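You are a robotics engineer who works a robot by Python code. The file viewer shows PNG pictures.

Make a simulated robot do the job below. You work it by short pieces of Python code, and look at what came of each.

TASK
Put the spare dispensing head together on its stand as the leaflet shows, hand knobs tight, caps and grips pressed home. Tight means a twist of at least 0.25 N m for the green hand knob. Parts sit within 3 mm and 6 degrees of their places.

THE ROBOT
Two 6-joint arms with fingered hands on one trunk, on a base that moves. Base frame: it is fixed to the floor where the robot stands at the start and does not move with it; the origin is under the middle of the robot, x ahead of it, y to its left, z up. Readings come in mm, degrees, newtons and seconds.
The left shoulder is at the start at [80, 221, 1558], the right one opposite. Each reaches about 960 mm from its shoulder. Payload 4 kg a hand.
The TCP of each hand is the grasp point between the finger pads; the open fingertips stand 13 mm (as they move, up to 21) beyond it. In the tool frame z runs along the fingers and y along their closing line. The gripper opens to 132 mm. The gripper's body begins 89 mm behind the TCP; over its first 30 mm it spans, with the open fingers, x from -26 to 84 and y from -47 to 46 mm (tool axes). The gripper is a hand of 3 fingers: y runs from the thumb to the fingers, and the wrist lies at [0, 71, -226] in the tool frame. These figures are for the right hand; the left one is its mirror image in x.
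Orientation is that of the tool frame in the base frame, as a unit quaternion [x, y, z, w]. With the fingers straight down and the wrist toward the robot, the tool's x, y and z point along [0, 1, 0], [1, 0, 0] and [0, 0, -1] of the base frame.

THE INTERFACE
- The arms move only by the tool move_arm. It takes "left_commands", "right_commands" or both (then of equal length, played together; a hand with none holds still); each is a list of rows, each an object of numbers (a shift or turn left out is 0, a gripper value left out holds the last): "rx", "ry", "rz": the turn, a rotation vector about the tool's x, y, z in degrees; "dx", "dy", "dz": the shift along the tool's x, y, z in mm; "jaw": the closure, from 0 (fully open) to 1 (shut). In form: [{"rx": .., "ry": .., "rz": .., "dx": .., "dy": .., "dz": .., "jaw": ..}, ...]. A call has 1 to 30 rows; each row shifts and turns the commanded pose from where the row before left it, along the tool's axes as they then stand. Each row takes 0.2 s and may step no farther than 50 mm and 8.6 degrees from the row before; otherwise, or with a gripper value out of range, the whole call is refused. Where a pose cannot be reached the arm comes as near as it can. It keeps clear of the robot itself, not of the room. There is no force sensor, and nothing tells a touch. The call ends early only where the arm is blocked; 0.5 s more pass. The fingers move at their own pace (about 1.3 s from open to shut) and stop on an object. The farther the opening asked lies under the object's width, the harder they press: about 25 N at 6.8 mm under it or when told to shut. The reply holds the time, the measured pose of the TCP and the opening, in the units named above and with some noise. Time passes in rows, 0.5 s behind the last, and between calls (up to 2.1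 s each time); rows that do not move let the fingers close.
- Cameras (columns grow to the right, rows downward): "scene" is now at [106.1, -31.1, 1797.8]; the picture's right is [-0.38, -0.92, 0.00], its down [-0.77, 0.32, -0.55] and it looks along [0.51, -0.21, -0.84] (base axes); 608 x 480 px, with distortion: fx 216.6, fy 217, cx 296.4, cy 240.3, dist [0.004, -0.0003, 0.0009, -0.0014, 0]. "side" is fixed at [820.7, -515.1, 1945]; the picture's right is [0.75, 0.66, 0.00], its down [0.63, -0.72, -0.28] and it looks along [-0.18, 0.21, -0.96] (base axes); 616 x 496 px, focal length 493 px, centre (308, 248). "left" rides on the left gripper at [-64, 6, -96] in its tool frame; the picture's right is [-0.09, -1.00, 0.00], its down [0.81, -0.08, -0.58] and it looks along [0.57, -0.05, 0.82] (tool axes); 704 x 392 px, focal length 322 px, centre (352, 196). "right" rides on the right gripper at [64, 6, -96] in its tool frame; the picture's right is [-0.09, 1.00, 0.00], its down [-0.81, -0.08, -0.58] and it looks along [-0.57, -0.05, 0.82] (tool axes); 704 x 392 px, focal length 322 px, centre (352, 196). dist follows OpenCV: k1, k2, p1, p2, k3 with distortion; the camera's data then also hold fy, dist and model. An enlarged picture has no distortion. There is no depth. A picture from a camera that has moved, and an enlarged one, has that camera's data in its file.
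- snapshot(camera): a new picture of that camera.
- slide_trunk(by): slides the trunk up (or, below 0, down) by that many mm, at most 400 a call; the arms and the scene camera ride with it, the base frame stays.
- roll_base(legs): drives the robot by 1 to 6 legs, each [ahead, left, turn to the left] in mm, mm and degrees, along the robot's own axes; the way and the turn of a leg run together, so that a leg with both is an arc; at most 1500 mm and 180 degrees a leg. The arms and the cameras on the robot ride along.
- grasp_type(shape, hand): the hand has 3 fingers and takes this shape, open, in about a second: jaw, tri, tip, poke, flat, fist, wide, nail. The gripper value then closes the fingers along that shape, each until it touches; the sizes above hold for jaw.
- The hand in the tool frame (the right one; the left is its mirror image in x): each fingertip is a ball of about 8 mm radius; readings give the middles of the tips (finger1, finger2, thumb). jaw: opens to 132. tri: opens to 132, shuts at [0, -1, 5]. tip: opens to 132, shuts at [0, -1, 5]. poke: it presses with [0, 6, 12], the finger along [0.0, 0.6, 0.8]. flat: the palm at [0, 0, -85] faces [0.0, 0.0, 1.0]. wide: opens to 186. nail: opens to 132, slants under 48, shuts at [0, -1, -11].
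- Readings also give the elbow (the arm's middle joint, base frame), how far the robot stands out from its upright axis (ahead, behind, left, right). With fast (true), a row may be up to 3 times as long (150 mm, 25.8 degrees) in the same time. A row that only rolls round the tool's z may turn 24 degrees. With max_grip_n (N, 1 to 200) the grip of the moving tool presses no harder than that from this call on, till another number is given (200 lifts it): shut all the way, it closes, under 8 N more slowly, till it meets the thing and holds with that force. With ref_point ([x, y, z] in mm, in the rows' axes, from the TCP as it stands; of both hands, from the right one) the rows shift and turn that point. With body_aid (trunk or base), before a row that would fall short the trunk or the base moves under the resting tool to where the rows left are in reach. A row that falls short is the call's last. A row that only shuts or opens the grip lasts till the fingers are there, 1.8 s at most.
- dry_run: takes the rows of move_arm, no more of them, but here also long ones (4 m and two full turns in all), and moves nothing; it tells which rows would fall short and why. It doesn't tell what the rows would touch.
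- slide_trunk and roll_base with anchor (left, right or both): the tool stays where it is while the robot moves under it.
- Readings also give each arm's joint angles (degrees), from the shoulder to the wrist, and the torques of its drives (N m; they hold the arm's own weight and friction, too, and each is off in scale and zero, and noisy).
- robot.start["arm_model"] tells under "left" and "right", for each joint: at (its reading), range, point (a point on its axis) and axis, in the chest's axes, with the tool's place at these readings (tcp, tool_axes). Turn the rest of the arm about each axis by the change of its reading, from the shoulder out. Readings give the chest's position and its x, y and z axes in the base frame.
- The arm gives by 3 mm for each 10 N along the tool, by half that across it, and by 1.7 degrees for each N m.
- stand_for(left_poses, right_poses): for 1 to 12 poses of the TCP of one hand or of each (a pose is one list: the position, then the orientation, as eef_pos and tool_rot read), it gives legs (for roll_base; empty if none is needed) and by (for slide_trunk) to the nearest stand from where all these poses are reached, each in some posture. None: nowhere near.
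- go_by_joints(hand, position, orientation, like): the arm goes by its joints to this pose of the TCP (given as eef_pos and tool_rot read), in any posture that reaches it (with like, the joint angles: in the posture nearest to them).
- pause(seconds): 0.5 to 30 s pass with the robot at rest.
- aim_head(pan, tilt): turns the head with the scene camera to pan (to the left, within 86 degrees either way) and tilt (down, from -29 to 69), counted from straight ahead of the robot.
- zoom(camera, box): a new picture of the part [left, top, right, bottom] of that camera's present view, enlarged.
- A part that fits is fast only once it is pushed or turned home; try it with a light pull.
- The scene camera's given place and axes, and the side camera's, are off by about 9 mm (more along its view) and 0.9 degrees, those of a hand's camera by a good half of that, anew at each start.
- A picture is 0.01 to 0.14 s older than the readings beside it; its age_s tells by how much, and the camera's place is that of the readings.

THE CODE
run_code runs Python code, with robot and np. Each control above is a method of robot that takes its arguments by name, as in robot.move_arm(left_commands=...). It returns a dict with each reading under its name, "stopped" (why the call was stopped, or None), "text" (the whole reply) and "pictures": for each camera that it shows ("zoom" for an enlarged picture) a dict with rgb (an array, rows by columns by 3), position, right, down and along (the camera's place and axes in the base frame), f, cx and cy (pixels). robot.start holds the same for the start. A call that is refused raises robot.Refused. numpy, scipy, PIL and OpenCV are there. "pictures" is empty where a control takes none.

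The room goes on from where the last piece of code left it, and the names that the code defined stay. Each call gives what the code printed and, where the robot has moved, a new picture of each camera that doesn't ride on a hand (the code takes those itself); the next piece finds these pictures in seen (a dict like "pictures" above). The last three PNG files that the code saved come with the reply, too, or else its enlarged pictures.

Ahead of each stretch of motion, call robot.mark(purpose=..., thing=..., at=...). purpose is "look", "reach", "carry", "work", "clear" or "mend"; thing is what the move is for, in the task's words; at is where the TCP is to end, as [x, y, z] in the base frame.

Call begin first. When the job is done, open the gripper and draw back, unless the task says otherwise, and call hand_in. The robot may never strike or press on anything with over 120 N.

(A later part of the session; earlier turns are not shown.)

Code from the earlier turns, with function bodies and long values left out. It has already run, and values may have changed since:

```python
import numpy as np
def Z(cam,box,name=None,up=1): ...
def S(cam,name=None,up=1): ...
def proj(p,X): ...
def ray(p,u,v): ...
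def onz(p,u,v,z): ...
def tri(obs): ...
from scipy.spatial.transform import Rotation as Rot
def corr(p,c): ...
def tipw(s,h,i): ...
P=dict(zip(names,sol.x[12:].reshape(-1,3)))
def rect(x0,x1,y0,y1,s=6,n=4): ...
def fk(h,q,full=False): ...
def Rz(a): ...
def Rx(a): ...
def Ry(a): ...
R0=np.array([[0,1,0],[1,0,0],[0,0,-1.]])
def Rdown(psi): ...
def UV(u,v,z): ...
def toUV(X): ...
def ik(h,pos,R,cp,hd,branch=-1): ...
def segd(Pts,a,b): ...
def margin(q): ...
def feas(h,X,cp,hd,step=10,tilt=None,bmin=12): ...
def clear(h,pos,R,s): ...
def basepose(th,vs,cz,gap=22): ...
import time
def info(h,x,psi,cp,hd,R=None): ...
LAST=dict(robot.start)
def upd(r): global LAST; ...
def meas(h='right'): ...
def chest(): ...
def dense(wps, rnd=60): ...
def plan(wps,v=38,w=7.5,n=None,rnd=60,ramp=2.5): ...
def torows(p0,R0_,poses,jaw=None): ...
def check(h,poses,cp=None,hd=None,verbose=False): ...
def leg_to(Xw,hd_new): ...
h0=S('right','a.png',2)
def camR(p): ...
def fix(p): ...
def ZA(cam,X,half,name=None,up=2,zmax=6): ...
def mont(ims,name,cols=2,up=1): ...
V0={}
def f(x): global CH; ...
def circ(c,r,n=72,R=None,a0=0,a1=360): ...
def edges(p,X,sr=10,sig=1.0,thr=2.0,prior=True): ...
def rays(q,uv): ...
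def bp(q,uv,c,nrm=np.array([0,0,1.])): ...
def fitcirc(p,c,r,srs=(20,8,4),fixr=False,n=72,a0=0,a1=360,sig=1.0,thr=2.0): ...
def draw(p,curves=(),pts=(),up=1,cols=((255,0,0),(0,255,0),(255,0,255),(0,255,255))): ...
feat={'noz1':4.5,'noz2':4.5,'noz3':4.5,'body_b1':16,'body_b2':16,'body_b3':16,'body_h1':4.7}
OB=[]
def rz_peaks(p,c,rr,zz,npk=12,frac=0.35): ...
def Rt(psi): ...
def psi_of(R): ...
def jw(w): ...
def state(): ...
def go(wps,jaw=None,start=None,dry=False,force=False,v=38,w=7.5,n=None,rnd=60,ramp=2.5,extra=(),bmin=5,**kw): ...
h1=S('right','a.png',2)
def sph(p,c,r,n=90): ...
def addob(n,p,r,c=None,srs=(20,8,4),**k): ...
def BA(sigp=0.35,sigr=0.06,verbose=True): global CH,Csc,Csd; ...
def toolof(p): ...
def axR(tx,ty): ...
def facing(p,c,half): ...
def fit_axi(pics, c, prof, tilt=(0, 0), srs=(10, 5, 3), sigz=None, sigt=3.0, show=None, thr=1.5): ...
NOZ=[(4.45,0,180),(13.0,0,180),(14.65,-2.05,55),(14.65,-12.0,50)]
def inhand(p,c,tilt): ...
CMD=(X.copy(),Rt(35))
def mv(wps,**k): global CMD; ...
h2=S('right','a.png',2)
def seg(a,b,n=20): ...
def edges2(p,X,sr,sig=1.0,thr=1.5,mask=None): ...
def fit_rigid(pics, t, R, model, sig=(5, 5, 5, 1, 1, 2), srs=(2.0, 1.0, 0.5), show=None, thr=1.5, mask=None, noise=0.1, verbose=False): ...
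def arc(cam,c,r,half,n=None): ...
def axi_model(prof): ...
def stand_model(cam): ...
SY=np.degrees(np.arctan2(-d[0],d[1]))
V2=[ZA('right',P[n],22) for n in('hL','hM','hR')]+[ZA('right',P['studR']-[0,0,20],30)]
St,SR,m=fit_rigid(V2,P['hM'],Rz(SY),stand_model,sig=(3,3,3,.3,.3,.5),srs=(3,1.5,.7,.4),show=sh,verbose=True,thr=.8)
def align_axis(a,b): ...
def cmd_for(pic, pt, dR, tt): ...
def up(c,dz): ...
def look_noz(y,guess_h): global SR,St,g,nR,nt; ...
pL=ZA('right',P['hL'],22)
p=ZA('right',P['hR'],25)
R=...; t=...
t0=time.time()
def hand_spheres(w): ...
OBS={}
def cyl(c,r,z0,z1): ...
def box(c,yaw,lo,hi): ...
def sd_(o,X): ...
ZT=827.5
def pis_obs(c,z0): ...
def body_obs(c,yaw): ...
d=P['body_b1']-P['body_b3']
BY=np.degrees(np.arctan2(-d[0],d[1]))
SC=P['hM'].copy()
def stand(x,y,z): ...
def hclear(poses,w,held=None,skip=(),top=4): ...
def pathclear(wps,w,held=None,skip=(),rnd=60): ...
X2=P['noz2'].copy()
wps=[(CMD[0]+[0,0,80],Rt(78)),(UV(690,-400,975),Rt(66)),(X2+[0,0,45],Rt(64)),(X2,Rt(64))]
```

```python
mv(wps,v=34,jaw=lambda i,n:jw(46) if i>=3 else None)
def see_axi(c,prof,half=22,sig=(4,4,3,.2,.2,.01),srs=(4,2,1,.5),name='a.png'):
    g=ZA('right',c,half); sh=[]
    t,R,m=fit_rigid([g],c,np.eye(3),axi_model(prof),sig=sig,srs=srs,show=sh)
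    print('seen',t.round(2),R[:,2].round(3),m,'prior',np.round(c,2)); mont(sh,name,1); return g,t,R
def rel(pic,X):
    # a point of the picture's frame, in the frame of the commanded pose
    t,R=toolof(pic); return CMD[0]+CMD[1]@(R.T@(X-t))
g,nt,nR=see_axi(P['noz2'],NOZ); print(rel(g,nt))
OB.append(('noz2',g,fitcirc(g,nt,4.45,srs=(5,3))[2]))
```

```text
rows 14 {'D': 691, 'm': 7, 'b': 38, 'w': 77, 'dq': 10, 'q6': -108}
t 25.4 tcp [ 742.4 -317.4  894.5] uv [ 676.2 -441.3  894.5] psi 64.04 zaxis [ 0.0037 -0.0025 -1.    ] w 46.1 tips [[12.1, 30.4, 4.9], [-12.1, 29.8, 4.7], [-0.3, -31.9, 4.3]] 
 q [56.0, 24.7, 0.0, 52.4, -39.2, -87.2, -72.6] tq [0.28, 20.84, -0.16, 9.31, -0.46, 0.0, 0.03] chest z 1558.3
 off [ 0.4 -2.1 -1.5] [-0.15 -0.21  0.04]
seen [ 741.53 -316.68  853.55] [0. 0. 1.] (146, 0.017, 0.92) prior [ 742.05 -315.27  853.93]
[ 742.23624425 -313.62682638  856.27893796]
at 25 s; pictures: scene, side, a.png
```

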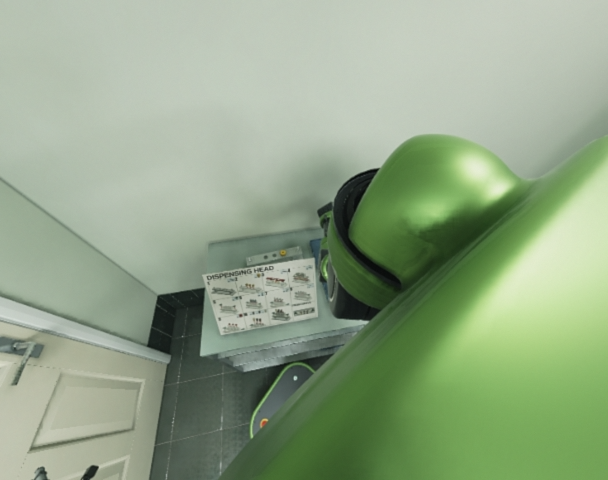

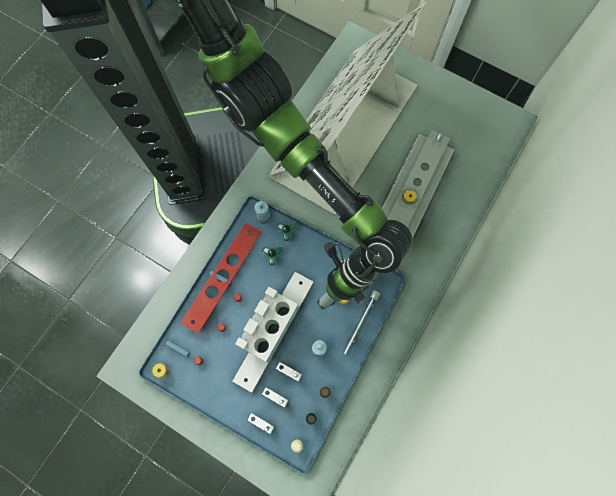

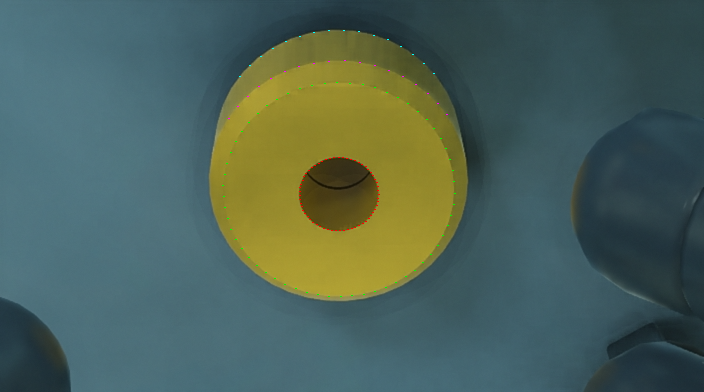

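```python
def grasp_at(pic,X,inh,R=None):
    R=CMD[1] if R is None else R
    return (rel(pic,X)-R@np.array(inh,float),R)
G=grasp_at(g,nt,(1.0,1.2,-2.0))
robot.mark(purpose='reach',thing='yellow nozzle',at=G[0].tolist())
mv([G],v=14,extra=[dict(jaw=1.0)],max_grip_n=12)
assert 18<LAST['right_width']<30
OBS['noz2']=[]; del OBS['noz2']
hov=stand(0,0,42)
wps=[(G[0]+[0,0,110],Rt(64)),(UV(685,-250,970),Rt(76)),(hov+[0,0,35],Rt(80)),(hov,Rt(80))]
print(pathclear(wps,24,held=np.array([[0,0,4,16],[0,0,14,11]]),skip=['tray']))
robot.mark(purpose='carry',thing='yellow nozzle',at=stand(0,0,14).tolist())
mv(wps,v=34)
look_noz(0,np.array([1.0,1.0,-2.0]))
```

```text
rows 6 {'D': 706, 'm': 28, 'b': 44, 'w': 86, 'dq': 6, 'q6': -87}
t 28.1 tcp [ 744.2 -315.4  854.7] uv [ 678.3 -439.6  854.7] psi 64.04 zaxis [ 4.e-03 -6.e-04 -1.e+00] w 21.9 tips [[11.5, 18.8, 4.5], [-12.2, 17.9, 5.0], [-0.4, -20.5, 4.1]] 
 q [55.9, 29.9, 0.0, 36.6, -40.0, -79.2, -65.6] tq [0.29, 22.62, -0.12, 7.86, -0.45, -0.01, 0.04] chest z 1558.3
 off [ 1.3 -0.3  0.4] [-0.03 -0.23  0.04]
[('pis2', 12.7), ('stand', 17.0), ('noz1', 19.3), ('pin', 19.8)]
rows 15 {'D': 702, 'm': 8, 'b': 44, 'w': 86, 'dq': 10, 'q6': -107}
t 31.6 tcp [ 7.013e+02 -3.000e-01  9.184e+02] uv [ 690.6 -121.8  918.4] psi 79.91 zaxis [-0.002  0.    -1.   ] w 22.3 tips [[11.5, 18.8, 4.5], [-12.2, 17.5, 5.6], [-0.4, -18.8, 2.8]] 
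 q [20.2, 26.9, 0.0, 53.3, -34.0, -101.6, -58.9] tq [0.76, 21.84, -0.15, 8.73, -0.36, -0.06, 0.03] chest z 1558.9
 off [2.9 0.4 0.6] [ 0.    0.11 -0.09]
stand [698.16  -1.94 876.96] [-1.65 -0.74 13.73] (204, 0.087, 0.79) part (145, 0.015, 0.99) top in stand frame [-0.24  0.37 40.92] axis [-0.004  0.043  0.999] in tool [ 2.46  1.74 -0.19]
at 32 s; pictures: scene, side, a.png
```

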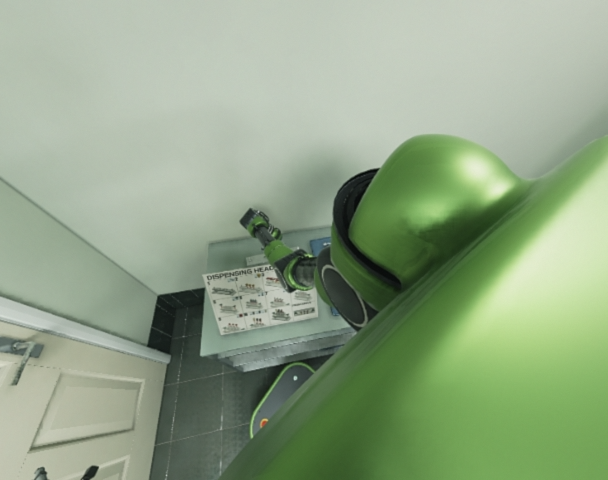

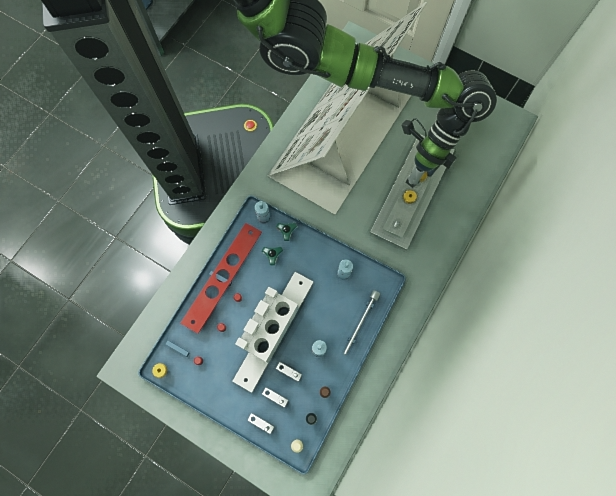

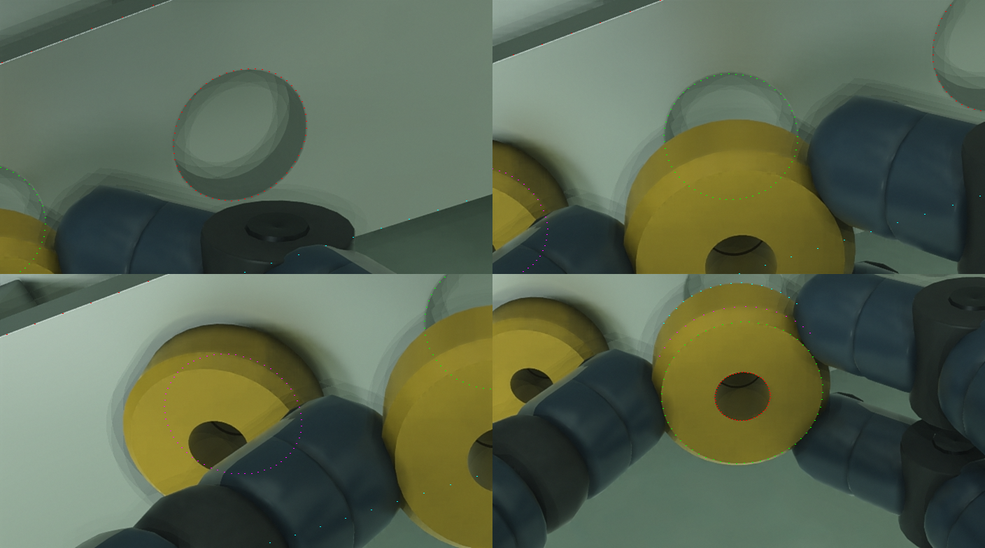

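```python
def make_mask(pic,w=None,held=None,infl=2.5,extra=None):
    t,R=toolof(pic); S_=hand_spheres(LAST['right_width'] if w is None else w)[:-5]
    if held is not None: S_=np.r_[S_,held]
    C=t+S_[:,:3]@R.T; r=S_[:,3]+infl
    if extra is not None: C=np.r_[C,np.array(extra)[:,:3]]; r=np.r_[r,np.array(extra)[:,3]]
    def m(q,X):
        d=X-q['position']; L=np.linalg.norm(d,axis=1); d=d/L[:,None]; c=C-q['position']; s=d@c.T
        dist2=(c**2).sum(1)[None]-s**2
        return ~((dist2<r**2)&(s<L[:,None])).any(1)
    return m
OPEN=[44,0]
def stand_model(cam):
    C=[circ((0,y,0),10.65,60) for y in OPEN]
    C+=[seg((24,-140,0),(24,140,0),90),seg((-24,-140,0),(-24,140,0),90),seg((-22,-140,0),(22,-140,0),12),seg((-22,140,0),(22,140,0),12)]
    return C
def look_noz(y,guess_h):
    global St,SR,nt,nR,g
    pics=[ZA('right',stand(0,yy,0),24) for yy in OPEN+[95,-90]]; sh=[]
    mk=make_mask(pics[0],held=np.array([[*(guess_h+[0,0,6]),15.5]]),extra=[[*stand(0,yy,6),18] for yy in(44,0,-44) if yy not in OPEN])
    St,SR,m=fit_rigid(pics,SC,Rz(SY),stand_model,sig=(3,3,3,.15,.15,.3),srs=(3,1.5,.7,.4),show=sh,thr=.8,mask=mk)
    t,R=toolof(pics[0]); g=ZA('right',t+R@guess_h,22)
    nt,nR,m2=fit_rigid([g],t+R@guess_h,np.eye(3),axi_model(NOZ),sig=(3,3,3,4,4,.01),srs=(3,1.5,.7,.4),show=sh)
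    print('stand',St.round(2),np.degrees(Rot.from_matrix(SR).as_rotvec()).round(2),m,'part',m2,'top in stand frame',(SR.T@(nt-St)-[0,y,0]).round(2),'axis',(SR.T@nR[:,2]).round(3),'in tool',(R.T@(nt-t)).round(2))
    mont(sh[:2]+sh[-2:],'a.png',2,.7)
look_noz(0,np.array([2.4,1.7,-0.2]))
zs=SR[:,2]
for turn in(0,-8,-14):
    dR=Rz(turn)@align_axis(nR[:,2],zs); B=cmd_for(g,nt,dR,St+zs*(12+5)); print(turn,hclear([B],32,skip=['tray']),check('right',[B]))
```

```text
stand [698.54  -1.9  875.38] [ 0.11 -0.09 14.09] (171, 0.024, 1.0) part (151, 0.015, 0.97) top in stand frame [-0.92  1.73 42.48] axis [-0.011  0.073  0.997] in tool [ 2.46  1.74 -0.2 ]
0 [('noz1', -4.4), ('stand', 2.2), ('pis2', 185.1), ('pin', 218.4)] {'D': 689, 'm': 20, 'b': 39, 'w': 89, 'dq': 0, 'q6': -95}
-8 [('noz1', -2.8), ('stand', 2.2), ('pis2', 185.4), ('pin', 221.3)] {'D': 694, 'm': 17, 'b': 42, 'w': 82, 'dq': 0, 'q6': -98}
-14 [('noz1', -0.9), ('stand', 2.2), ('pis2', 186.5), ('pin', 224.3)] {'D': 696, 'm': 16, 'b': 44, 'w': 77, 'dq': 0, 'q6': -99}
at 32 s; pictures: a.png
```

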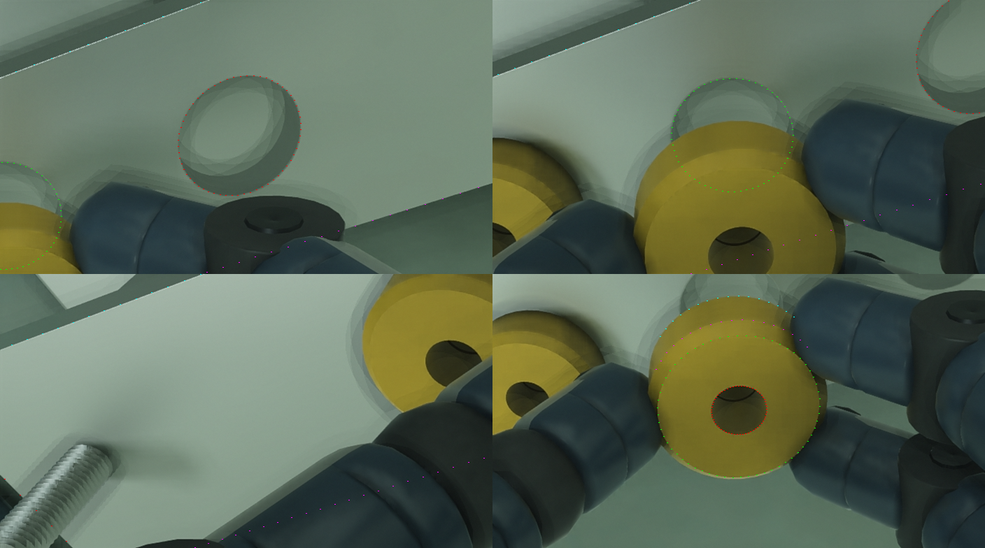

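```python
dR=Rz(-22)@align_axis(nR[:,2],zs); A=cmd_for(g,nt,dR,St+zs*(12+18)); B=cmd_for(g,nt,dR,St+zs*(12+5.5)); print(hclear([B],31,skip=['tray']),check('right',[A,B]))
mv([A],v=8,w=6,ramp=1.5)
look_noz(0,np.array([2.4,1.7,-0.2]))
```

```text
[('noz1', 2.6), ('stand', 2.7), ('pis2', 189.6), ('pin', 229.4)] {'D': 699, 'm': 10, 'b': 47, 'w': 71, 'dq': 5, 'q6': -105}
rows 5 {'D': 692, 'm': 10, 'b': 44, 'w': 71, 'dq': 5, 'q6': -105}
t 33.0 tcp [700.3  -3.3 901.7] uv [ 689.1 -124.6  901.7] psi 57.81 zaxis [-0.0042  0.0721 -0.9974] w 22.3 tips [[11.5, 18.8, 4.5], [-12.2, 17.5, 5.6], [-0.4, -18.8, 2.8]] 
 q [23.9, 30.2, 0.0, 46.1, -22.1, -105.0, -40.9] tq [0.5, 22.54, -0.06, 9.01, -0.23, -0.27, 0.01] chest z 1558.8
 off [ 1.3 -0.5 -3.5] [-0.18  0.13 -0.15]
stand [ 6.9609e+02 -1.7000e-01  8.7524e+02] [ 0.05 -0.06 14.1 ] (173, 0.014, 1.0) part (143, 0.012, 0.93) top in stand frame [-0.46 -0.85 28.3 ] axis [-0.002  0.004  1.   ] in tool [ 2.49  1.73 -0.28]
at 33 s; pictures: scene, side, a.png
```

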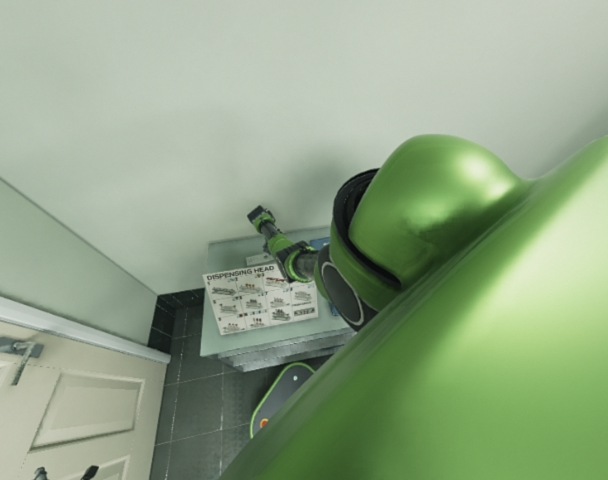

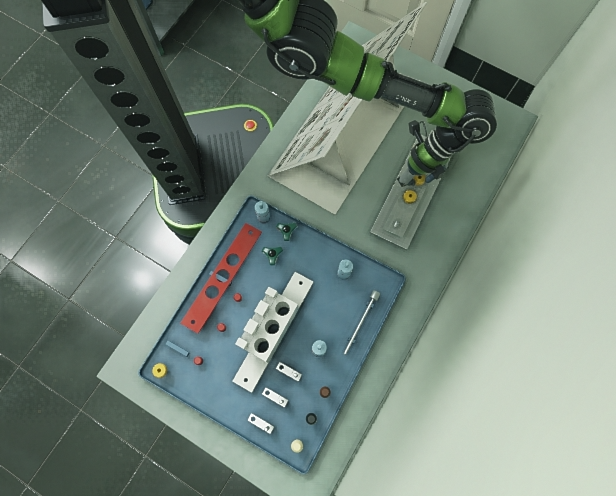

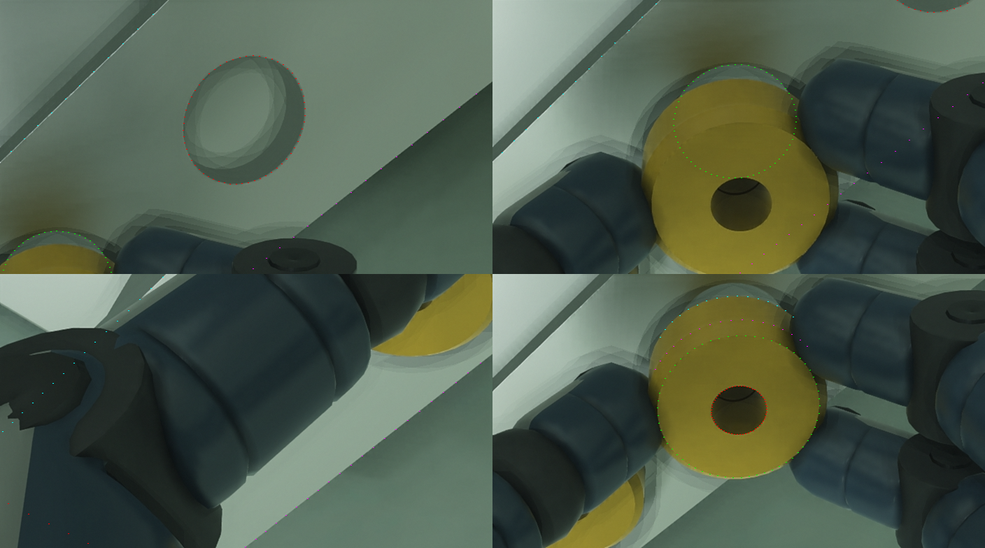

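```python
zs=SR[:,2];dR=np.eye(3)
A=cmd_for(g,nt,dR,St+zs*(12+14.5)); B=cmd_for(g,nt,dR,St+zs*(12+5))
mv([A,B],v=3.5,rnd=1.5,ramp=1.5)
look_noz(0,np.array([2.4,1.7,-0.2]))
```

```text
rows 5 {'D': 699, 'm': 11, 'b': 47, 'w': 70, 'dq': 1, 'q6': -104}
t 34.5 tcp [700.9  -0.9 892.4] uv [ 690.1 -122.4  892.4] psi 57.94 zaxis [ 0.0012  0.069  -0.9976] w 22.3 tips [[11.5, 18.8, 4.5], [-11.6, 16.7, 3.8], [-0.4, -18.2, 3.5]] 
 q [23.6, 31.9, 0.0, 41.1, -21.8, -102.1, -39.3] tq [-1.46, 23.18, -0.1, 8.77, 0.1, 0.03, -0.07] chest z 1558.9
 off [ 1.7  1.  -1.5] [-0.36 -0.19 -0.05]
stand [6.9897e+02 4.9000e-01 8.7504e+02] [ 0.04 -0.1  14.2 ] (180, 0.017, 1.0) part (147, 0.01, 0.96) top in stand frame [ 0.03  0.92 17.17] axis [-0.011  0.014  1.   ] in tool [ 2.51  1.49 -0.41]
at 35 s; pictures: scene, side, a.png
```

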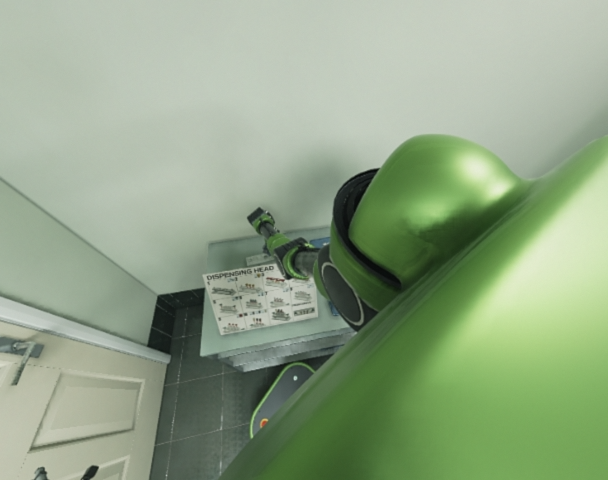

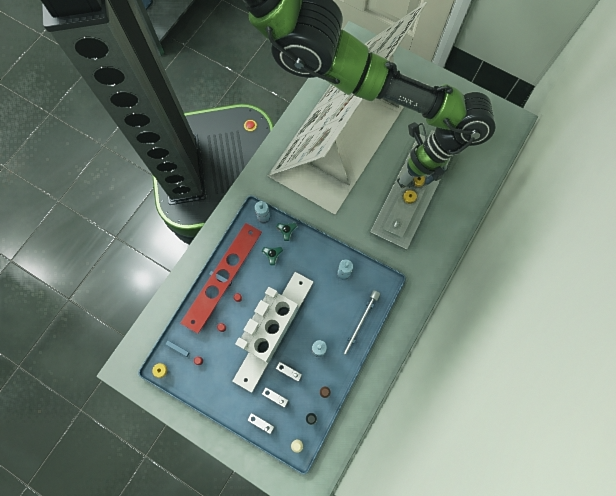

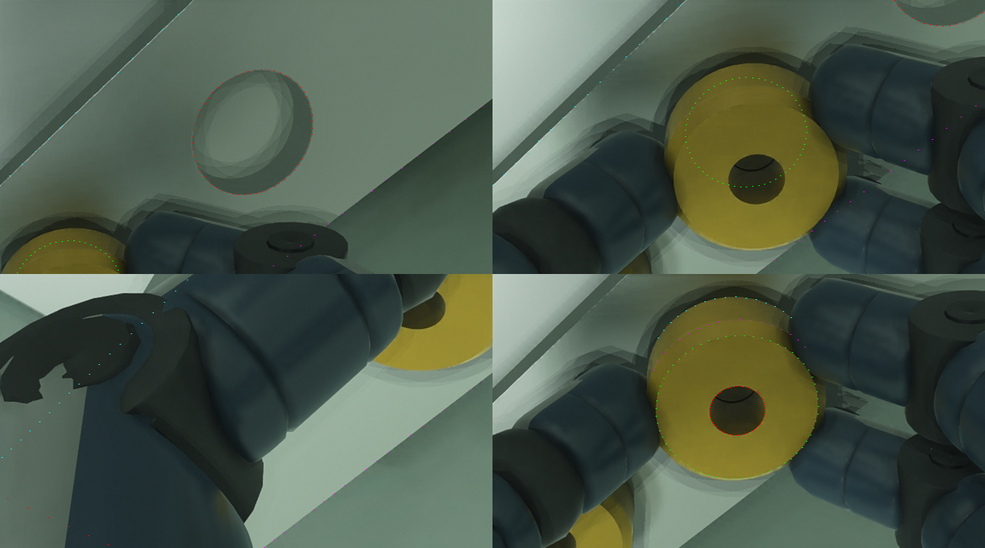

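```python
LOG=[]
def logtrue(pic,St):
    t,R=toolof(pic); tr=t+SC-St; LOG.append((LAST['time'],CMD[0].copy(),tr,meas()[0],list(LAST['right_joint angles']))); print('true-cmd uv',toUV(tr-CMD[0]).round(2))
logtrue(g,St)
OBS['noz2']=[cyl(stand(0,0,0),14.7,870,888)];OPEN=[44]
X3=P['noz3'].copy();X3[2]=894
for psi in(70,80,90,100): print(psi,hclear([(np.array([*P['noz3'][:2],854]),Rt(psi))],46,skip=['noz3']),info('right',toUV(X3)-[0,0,40],psi,*chest()))
wps=[(CMD[0]+[0,0,60],Rt(66)),(UV(660,-300,975),Rt(72)),(UV(500,-620,975),Rt(80)),(X3+[0,0,30],Rt(80)),(X3,Rt(80))]
print(pathclear(wps,36,rnd=90))
robot.mark(purpose='clear',thing='yellow nozzle',at=(CMD[0]+[0,0,60]).tolist())
upd(robot.move_arm(right_commands=[dict(jaw=jw(33))]))
p=ZA('right',SC,25)
robot.mark(purpose='reach',thing='yellow nozzle',at=P['noz3'].tolist())
mv(wps,v=42,rnd=90,jaw=lambda i,n:jw(46) if i>=3 else None)
g,nt,nR=see_axi(P['noz3'],NOZ,name='b.png'); print(rel(g,nt))
OB.append(('noz3',g,fitcirc(g,nt,4.45,srs=(5,3))[2]))
mont([p,S('right')],'a.png')
```

```text
true-cmd uv [ 0.67 -0.37 -1.44]
70 [('tray', 13.0), ('cap3', 27.9), ('gasket', 50.2), ('cap2', 97.2)] D710 q[104, 32, 32, -43, -44, -106] board258 wall349
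80 [('tray', 13.0), ('cap3', 30.3), ('gasket', 49.9), ('cap2', 95.6)] D704 q[105, 29, 37, -38, -39, -119] board254 wall361
90 [('tray', 13.0), ('cap3', 34.4), ('gasket', 50.9), ('cap2', 95.9)] D699 q[106, 27, 41, -29, -34, -135] board252 wall374
100 [('tray', 13.0), ('cap3', 39.3), ('gasket', 50.3), ('cap2', 98.0)] D696 q[108, 26, 42, -18, -31, -154] board253 wall386
[('noz1', 2.8), ('noz2', 2.8), ('stand', 3.8), ('noz3', 28.9)]
rows 22 {'D': 695, 'm': 2, 'b': 48, 'w': 71, 'dq': 11, 'q6': -113}
t 41.4 tcp [ 552.5 -695.3  895.8] uv [ 423.6 -780.5  895.8] psi 79.79 zaxis [-0.002  0.    -1.   ] w 45.5 tips [[11.5, 30.7, 5.8], [-11.5, 31.1, 4.7], [-0.2, -32.7, 4.0]] 
 q [105.2, 24.5, 0.0, 53.2, -31.1, -48.0, -128.3] tq [-0.21, 21.2, -0.08, 10.05, -0.33, 0.28, 0.02] chest z 1558.7
 off [3.4 1.1 1.8] [ 0.    0.11 -0.21]
seen [ 548.49 -697.64  853.17] [ 0.001 -0.001  1.   ] (150, 0.018, 1.0) prior [ 549.11 -696.35  853.9 ]
[ 545.65752774 -697.87917166  851.80285628]
at 41 s; pictures: scene, side, b.png, a.png
```

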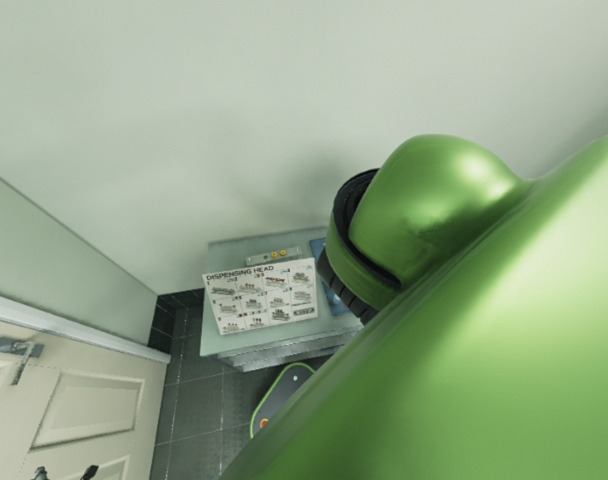

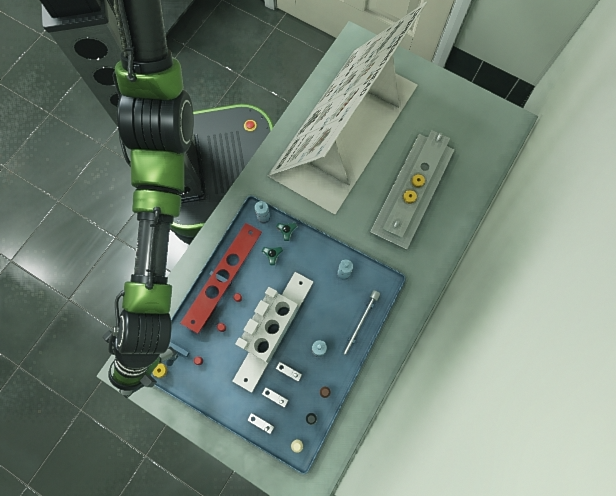

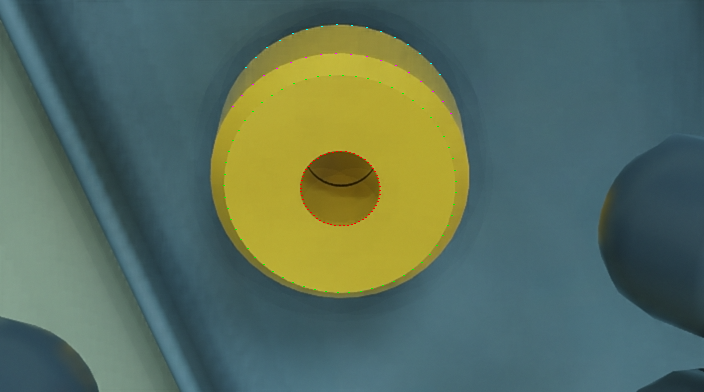

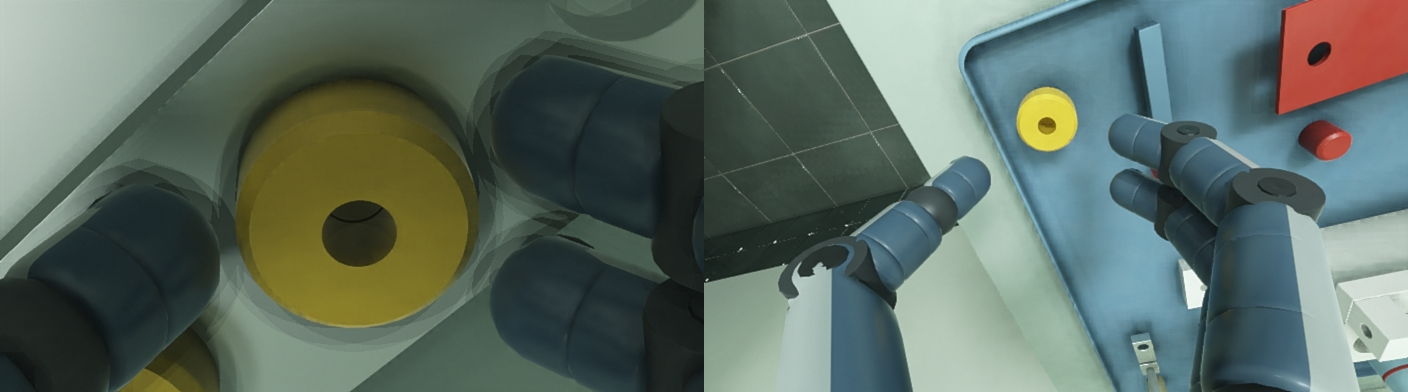

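```python
G=grasp_at(g,nt,(1.5,1.2,-1.5))
robot.mark(purpose='reach',thing='yellow nozzle',at=G[0].tolist())
mv([G],v=14,extra=[dict(jaw=1.0)],max_grip_n=12)
assert 18<LAST['right_width']<30
del OBS['noz3']
t,R=meas(); g=ZA('right',t,22); t,R=toolof(g)
nt,nR,m2=fit_rigid([g],t+R@[1.5,1.2,-1.5],np.eye(3),axi_model(NOZ),sig=(3,3,3,4,4,.01),srs=(3,1.5,.7,.4))
ih,ia=R.T@(nt-t),R.T@nR[:,2]; print(ih,ia,m2)
def place_pose(X,psi,ih,ia):
    R=Rt(psi); R=align_axis(R@ia,np.array([0,0,1.]))@R; return (np.asarray(X)-R@ih,R)
for psi in(56,62,68,120,128):
    B=place_pose(stand(0,44,17.5),psi,ih,ia); print(psi,hclear([B],31,skip=['tray'],top=2),check('right',[B]))
```

```text
rows 7 {'D': 706, 'm': 2, 'b': 243, 'w': 362, 'dq': 5, 'q6': -47}
t 44.6 tcp [ 549.3 -697.9  850.8] uv [ 420.  -782.5  850.8] psi 79.79 zaxis [-0.002  0.    -1.   ] w 21.6 tips [[12.1, 17.6, 5.9], [-12.2, 19.0, 5.1], [-0.1, -19.5, 2.8]] 
 q [105.6, 29.7, 0.0, 36.3, -37.9, -38.2, -119.2] tq [0.27, 23.39, -0.1, 9.1, -0.26, 0.26, -0.04] chest z 1558.6
 off [2.1 1.2 0.5] [ 0.    0.11 -0.21]
[ 0.58173425  1.21325448 -3.17046832] [ 0.01831181  0.03426081 -0.99924515] (153, 0.02, 0.96)
56 [('stand', 1.0), ('noz2', 3.9)] {'D': 719, 'm': 18, 'b': 77, 'w': 71, 'dq': 0, 'q6': -97}
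62 [('stand', 1.0), ('noz2', 1.4)] {'D': 716, 'm': 18, 'b': 69, 'w': 76, 'dq': 0, 'q6': -97}
68 [('noz2', -0.9), ('stand', 1.0)] {'D': 713, 'm': 18, 'b': 62, 'w': 82, 'dq': 0, 'q6': -97}
120 [('noz2', -0.2), ('stand', 1.0)] {'D': 675, 'm': 36, 'b': 18, 'w': 122, 'dq': 0, 'q6': -79}
128 [('stand', 1.0), ('noz2', 3.0)] {'D': 668, 'm': 40, 'b': 14, 'w': 122, 'dq': 0, 'q6': -75}
at 45 s; pictures: scene, side, 244_zoom.png
```

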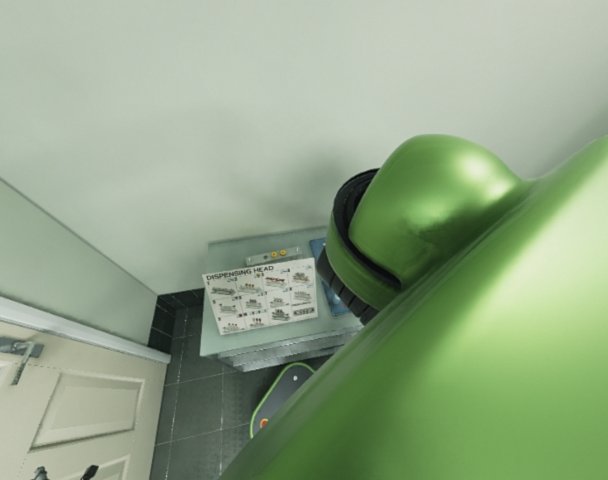

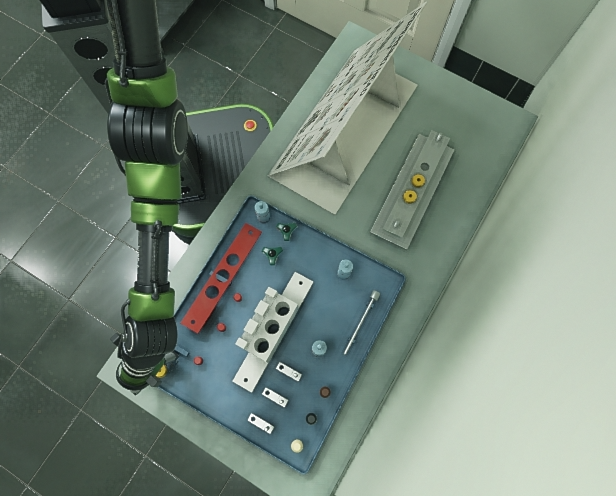

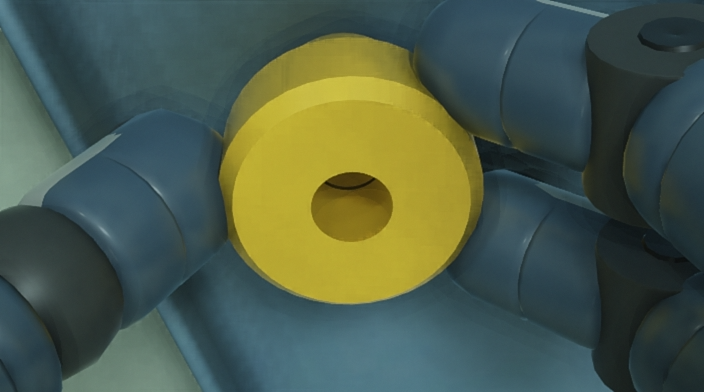

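```python
def trunk(by):
    global CMD
    z0=LAST['chest position'][2]; upd(robot.slide_trunk(by=float(by))); CMD=(CMD[0]+[0,0,by],CMD[1]); state(); print(' off',(meas()[0]-CMD[0]).round(1))
H=place_pose(stand(0,44,12+20+32),58,ih,ia)
wps=[(G[0]+[0,0,100],Rt(80)),(UV(520,-600,975),Rt(80)),(UV(670,-300,975),Rt(70)),up(H,25),H]
print(pathclear(wps,24,held=np.array([[0,0,4,16],[0,0,14,11]]),skip=['tray'],rnd=90))
robot.mark(purpose='carry',thing='yellow nozzle',at=stand(0,44,14).tolist())
mv(wps,v=42,rnd=90)
trunk(-32)
look_noz(44,ih); logtrue(g,St)
```

```text
[('pis2', 33.6), ('noz2', 33.9), ('body', 34.3), ('cap3', 35.8)]
rows 23 {'D': 700, 'm': -1, 'b': 50, 'w': 72, 'dq': 12, 'q6': -116}
Traceback (most recent call last):
  File "code44", line 9, in <module>
    mv(wps,v=42,rnd=90)
    ~~^^^^^^^^^^^^^^^^^
  File "code30", line 10, in mv
    r=go(wps,start=CMD,**k)
  File "code24", line 18, in go
    if not t.startswith('every row') and not force: raise RuntimeError(t)
                                                    ^^^^^^^^^^^^^^^^^^^^^
RuntimeError: right hand would fall short: row 20, 21 (row 20: joint 5 at its end (1 is at the shoulder); short by 45.0 mm and 3.0 degrees; another posture of the arm reaches the last pose; with body_aid the robot looks for a place from which the rows are in reach)
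right fingertips at the last pose, as now bent (base frame): [[685.0, 62.0, 930.0], [707.0, 54.0, 931.0], [681.0, 23.0, 932.0]]
at 45 s; pictures: scene, side
```

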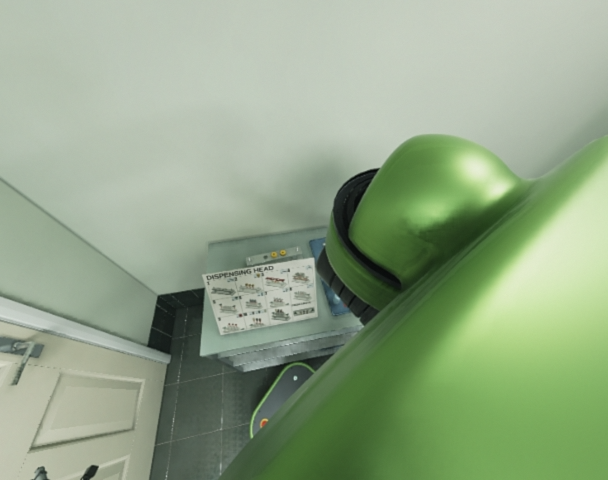

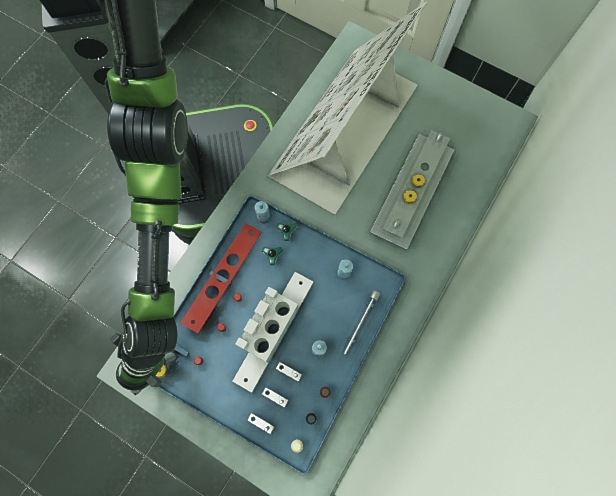

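```python
wps=[(G[0]+[0,0,100],Rt(80)),(UV(520,-600,975),Rt(80)),(UV(670,-300,970),Rt(74)),H]
print(pathclear(wps,24,held=np.array([[0,0,4,16],[0,0,14,11]]),skip=['tray'],rnd=90))
mv(wps,v=42,rnd=90)
trunk(-32)
look_noz(44,ih); logtrue(g,St)
```

```text
[('noz2', 27.7), ('pis2', 30.0), ('body', 33.6), ('stand', 34.3)]
rows 23 {'D': 701, 'm': 2, 'b': 47, 'w': 72, 'dq': 12, 'q6': -112}
t 50.6 tcp [687.9  42.3 935.3] uv [684.8 -77.6 935.3] psi 57.86 zaxis [ 3.000e-04  3.260e-02 -9.995e-01] w 21.7 tips [[11.3, 17.4, 4.8], [-11.8, 18.0, 5.2], [-0.1, -20.2, 4.1]] 
 q [18.5, 31.9, 0.0, 48.3, -21.7, -111.8, -37.2] tq [0.42, 23.12, -0.08, 9.16, -0.3, -0.29, -0.03] chest z 1558.5
 off [ 0.2  1.6 -1.3] [-0.35 -0.25 -0.13]
t 51.8 tcp [689.4  41.2 904.3] uv [686.1 -78.9 904.3] psi 57.86 zaxis [ 3.000e-04  3.260e-02 -9.995e-01] w 21.7 tips [[11.3, 17.4, 4.8], [-11.8, 18.0, 5.2], [-0.1, -20.2, 4.1]] 
 q [18.5, 32.0, 0.0, 47.9, -21.6, -111.6, -37.1] tq [0.27, 24.29, -0.12, 8.43, -0.24, -0.16, 0.03] chest z 1526.7
 off [ 1.7  0.5 -0.3]
stand [698.96  -0.93 875.04] [ 0.02  0.   14.17] (61, 0.016, 1.0) part (141, 0.025, 0.93) top in stand frame [ 0.3  -0.94 31.51] axis [-0.02   0.001  1.   ] in tool [ 0.07  0.76 -3.25]
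true-cmd uv [ 0.19 -0.28 -0.53]
at 52 s; pictures: scene, side, a.png
```

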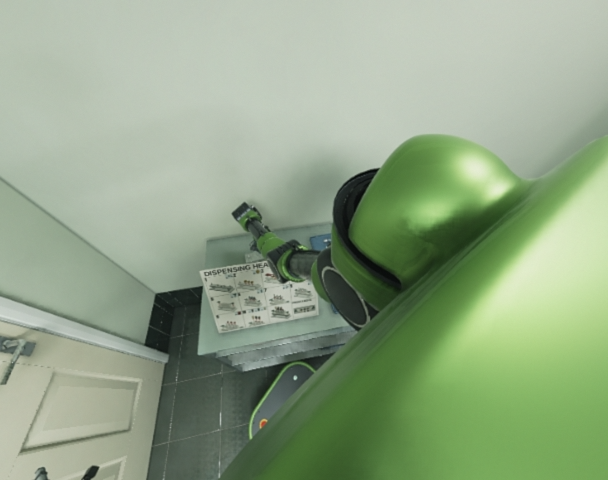

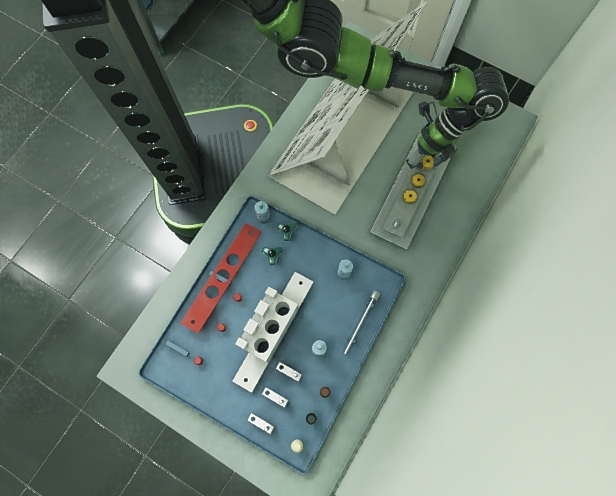

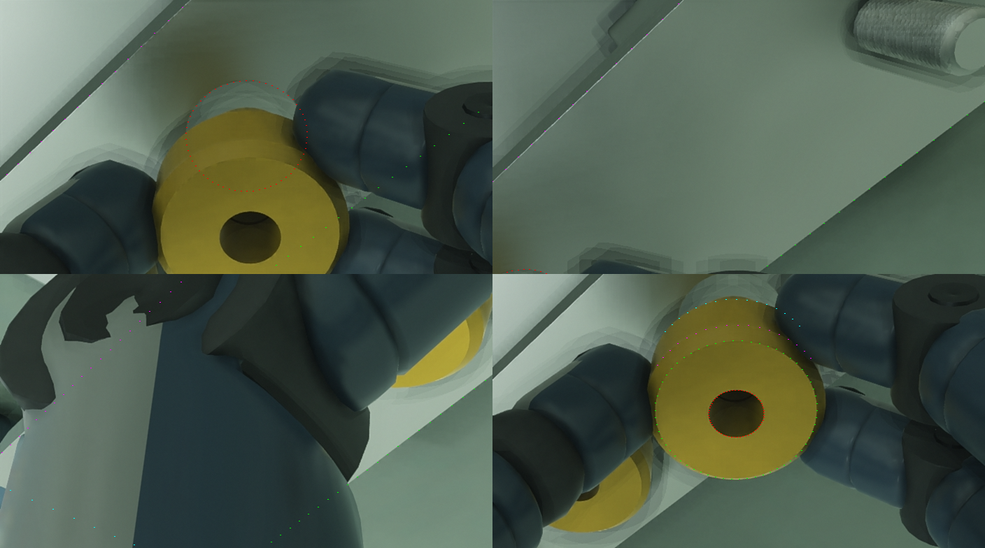

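```python
zs=SR[:,2];hole=St+SR@[-0.3,44-0.3,0]
A=cmd_for(g,nt,np.eye(3),hole+zs*(12+15)); B=cmd_for(g,nt,np.eye(3),hole+zs*(12+6.5))
mv([A,B],v=3.5,rnd=1.5,ramp=1.5)
look_noz(44,ih); logtrue(g,St)
```

```text
rows 5 {'D': 695, 'm': 4, 'b': 28, 'w': 73, 'dq': 1, 'q6': -111}
t 53.2 tcp [689.1  41.5 890.7] uv [685.9 -78.6 890.7] psi 57.86 zaxis [ 3.000e-04  3.260e-02 -9.995e-01] w 21.7 tips [[11.3, 17.4, 4.8], [-11.8, 18.0, 5.2], [-0.1, -20.2, 4.1]] 
 q [18.4, 33.1, 0.0, 43.8, -21.2, -108.9, -35.9] tq [0.54, 24.64, -0.11, 8.29, -0.27, -0.15, 0.02] chest z 1526.6
 off [ 2.2  0.2 -0.9] [-0.35 -0.25 -0.13]
stand [ 6.9794e+02 -8.0000e-01  8.7553e+02] [ 0.    0.   14.14] (39, 0.007, 1.0) part (143, 0.013, 0.92) top in stand frame [ 0.32 -0.58 18.75] axis [-0.017 -0.005  1.   ] in tool [ 0.06  0.76 -3.22]
true-cmd uv [ 0.87 -0.56 -0.27]
at 53 s; pictures: scene, side, a.png
```

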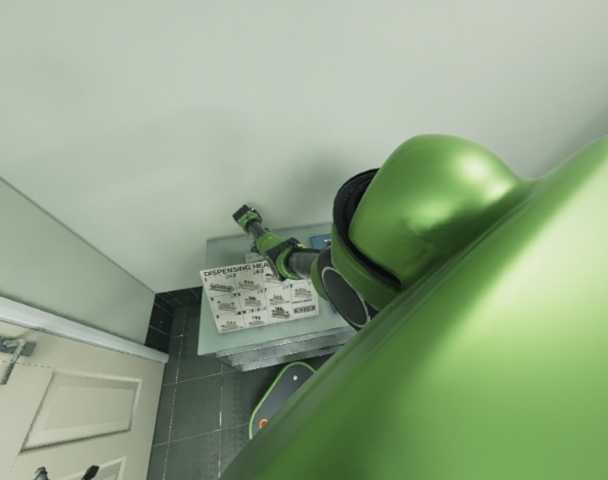

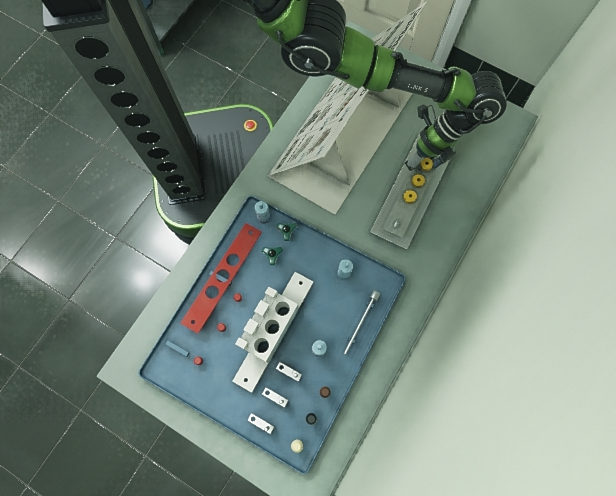

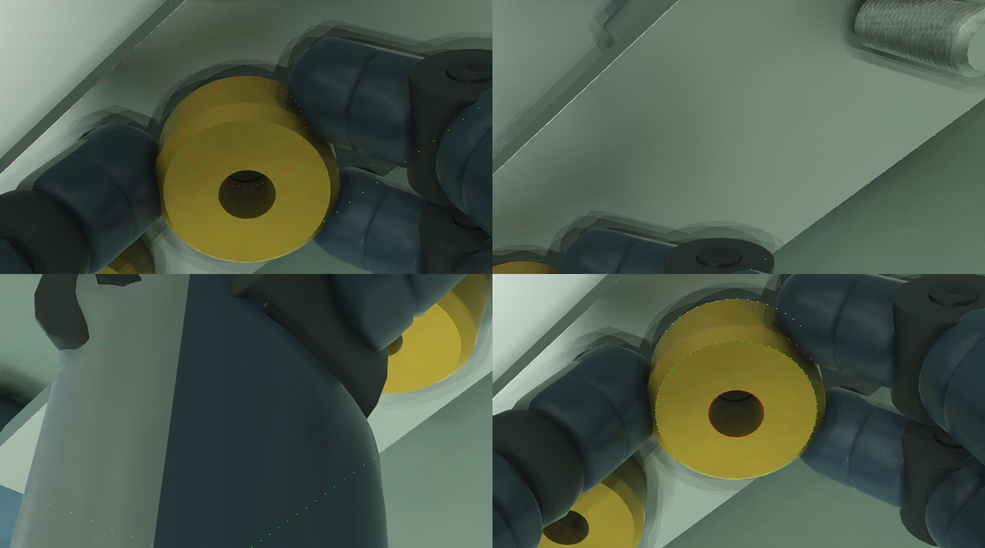

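```python
robot.mark(purpose='clear',thing='yellow nozzle',at=(CMD[0]+[0,0,50]).tolist())
upd(robot.move_arm(right_commands=[dict(jaw=jw(32))]))
OBS['noz3']=[cyl(stand(0,44,0),14.7,870,888)];OPEN=[]
def gasket_model(cam):
    C=[circ((0,y,0),15.5,60) for y in(44,0,-44)]+[circ((0,y,0),5,30) for y in(122,-122)]
    C+=[seg((24,-139,0),(24,139,0),90),seg((-24,-139,0),(-24,139,0),90),seg((-22,-140,0),(22,-140,0),12),seg((-22,140,0),(22,140,0),12)]
    return C
d=P['gask_h1']-P['gask_h2']; GR=Rz(np.degrees(np.arctan2(-d[0],d[1])))@Rx(np.degrees(np.arcsin(d[2]/np.linalg.norm(d))))
sh=[]; ps_=[ZA('side',P[n],60) for n in('gask_b1','gask_b3')]
Gt,GR,m=fit_rigid(ps_+[V0['gask_b3'],V0['gask_h2']],P['gask_b2']+[1,-1,.5],GR,gasket_model,sig=(2,2,1,.5,.5,.5),srs=(3,1.5,1),show=sh,noise=.3)
print(Gt,Rot.from_matrix(GR).as_euler('ZXY',degrees=True),m); mont(sh,'a.png',2)
OBS['bar']=[box(Gt*[1,1,0],12.6,(-31,-5,ZT),(31,5,838))]
for off in(-30,-45,-55,-62):
    Gp=(Gt+GR@[0,off,-1.5+4.6],GR@R0); print(off,hclear([Gp],58,skip=['gasket']),check('right',[Gp,up(Gp,40)]))
```

```text
[ 503.12638087 -457.38784298  839.71757167] [12.65222515 -5.30953921 -7.29887708] (846, 0.192, 0.53)
-30 [('tray', 0.9), ('cap1', 3.5), ('bar', 6.7), ('cap2', 45.7)] {'D': 595, 'm': 9, 'b': 155, 'w': 336, 'dq': 8, 'q6': -106}
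-45 [('tray', 2.3), ('cap1', 3.6), ('bar', 20.9), ('cap2', 32.4)] {'D': 602, 'm': 10, 'b': 157, 'w': 335, 'dq': 8, 'q6': -105}
-55 [('tray', 3.2), ('cap1', 8.6), ('cap2', 24.1), ('bar', 30.7)] {'D': 606, 'm': 10, 'b': 160, 'w': 335, 'dq': 8, 'q6': -105}
-62 [('tray', 3.9), ('cap1', 13.5), ('cap2', 18.8), ('bar', 37.6)] {'D': 610, 'm': 10, 'b': 161, 'w': 334, 'dq': 8, 'q6': -105}
at 54 s; pictures: scene, side, a.png
```

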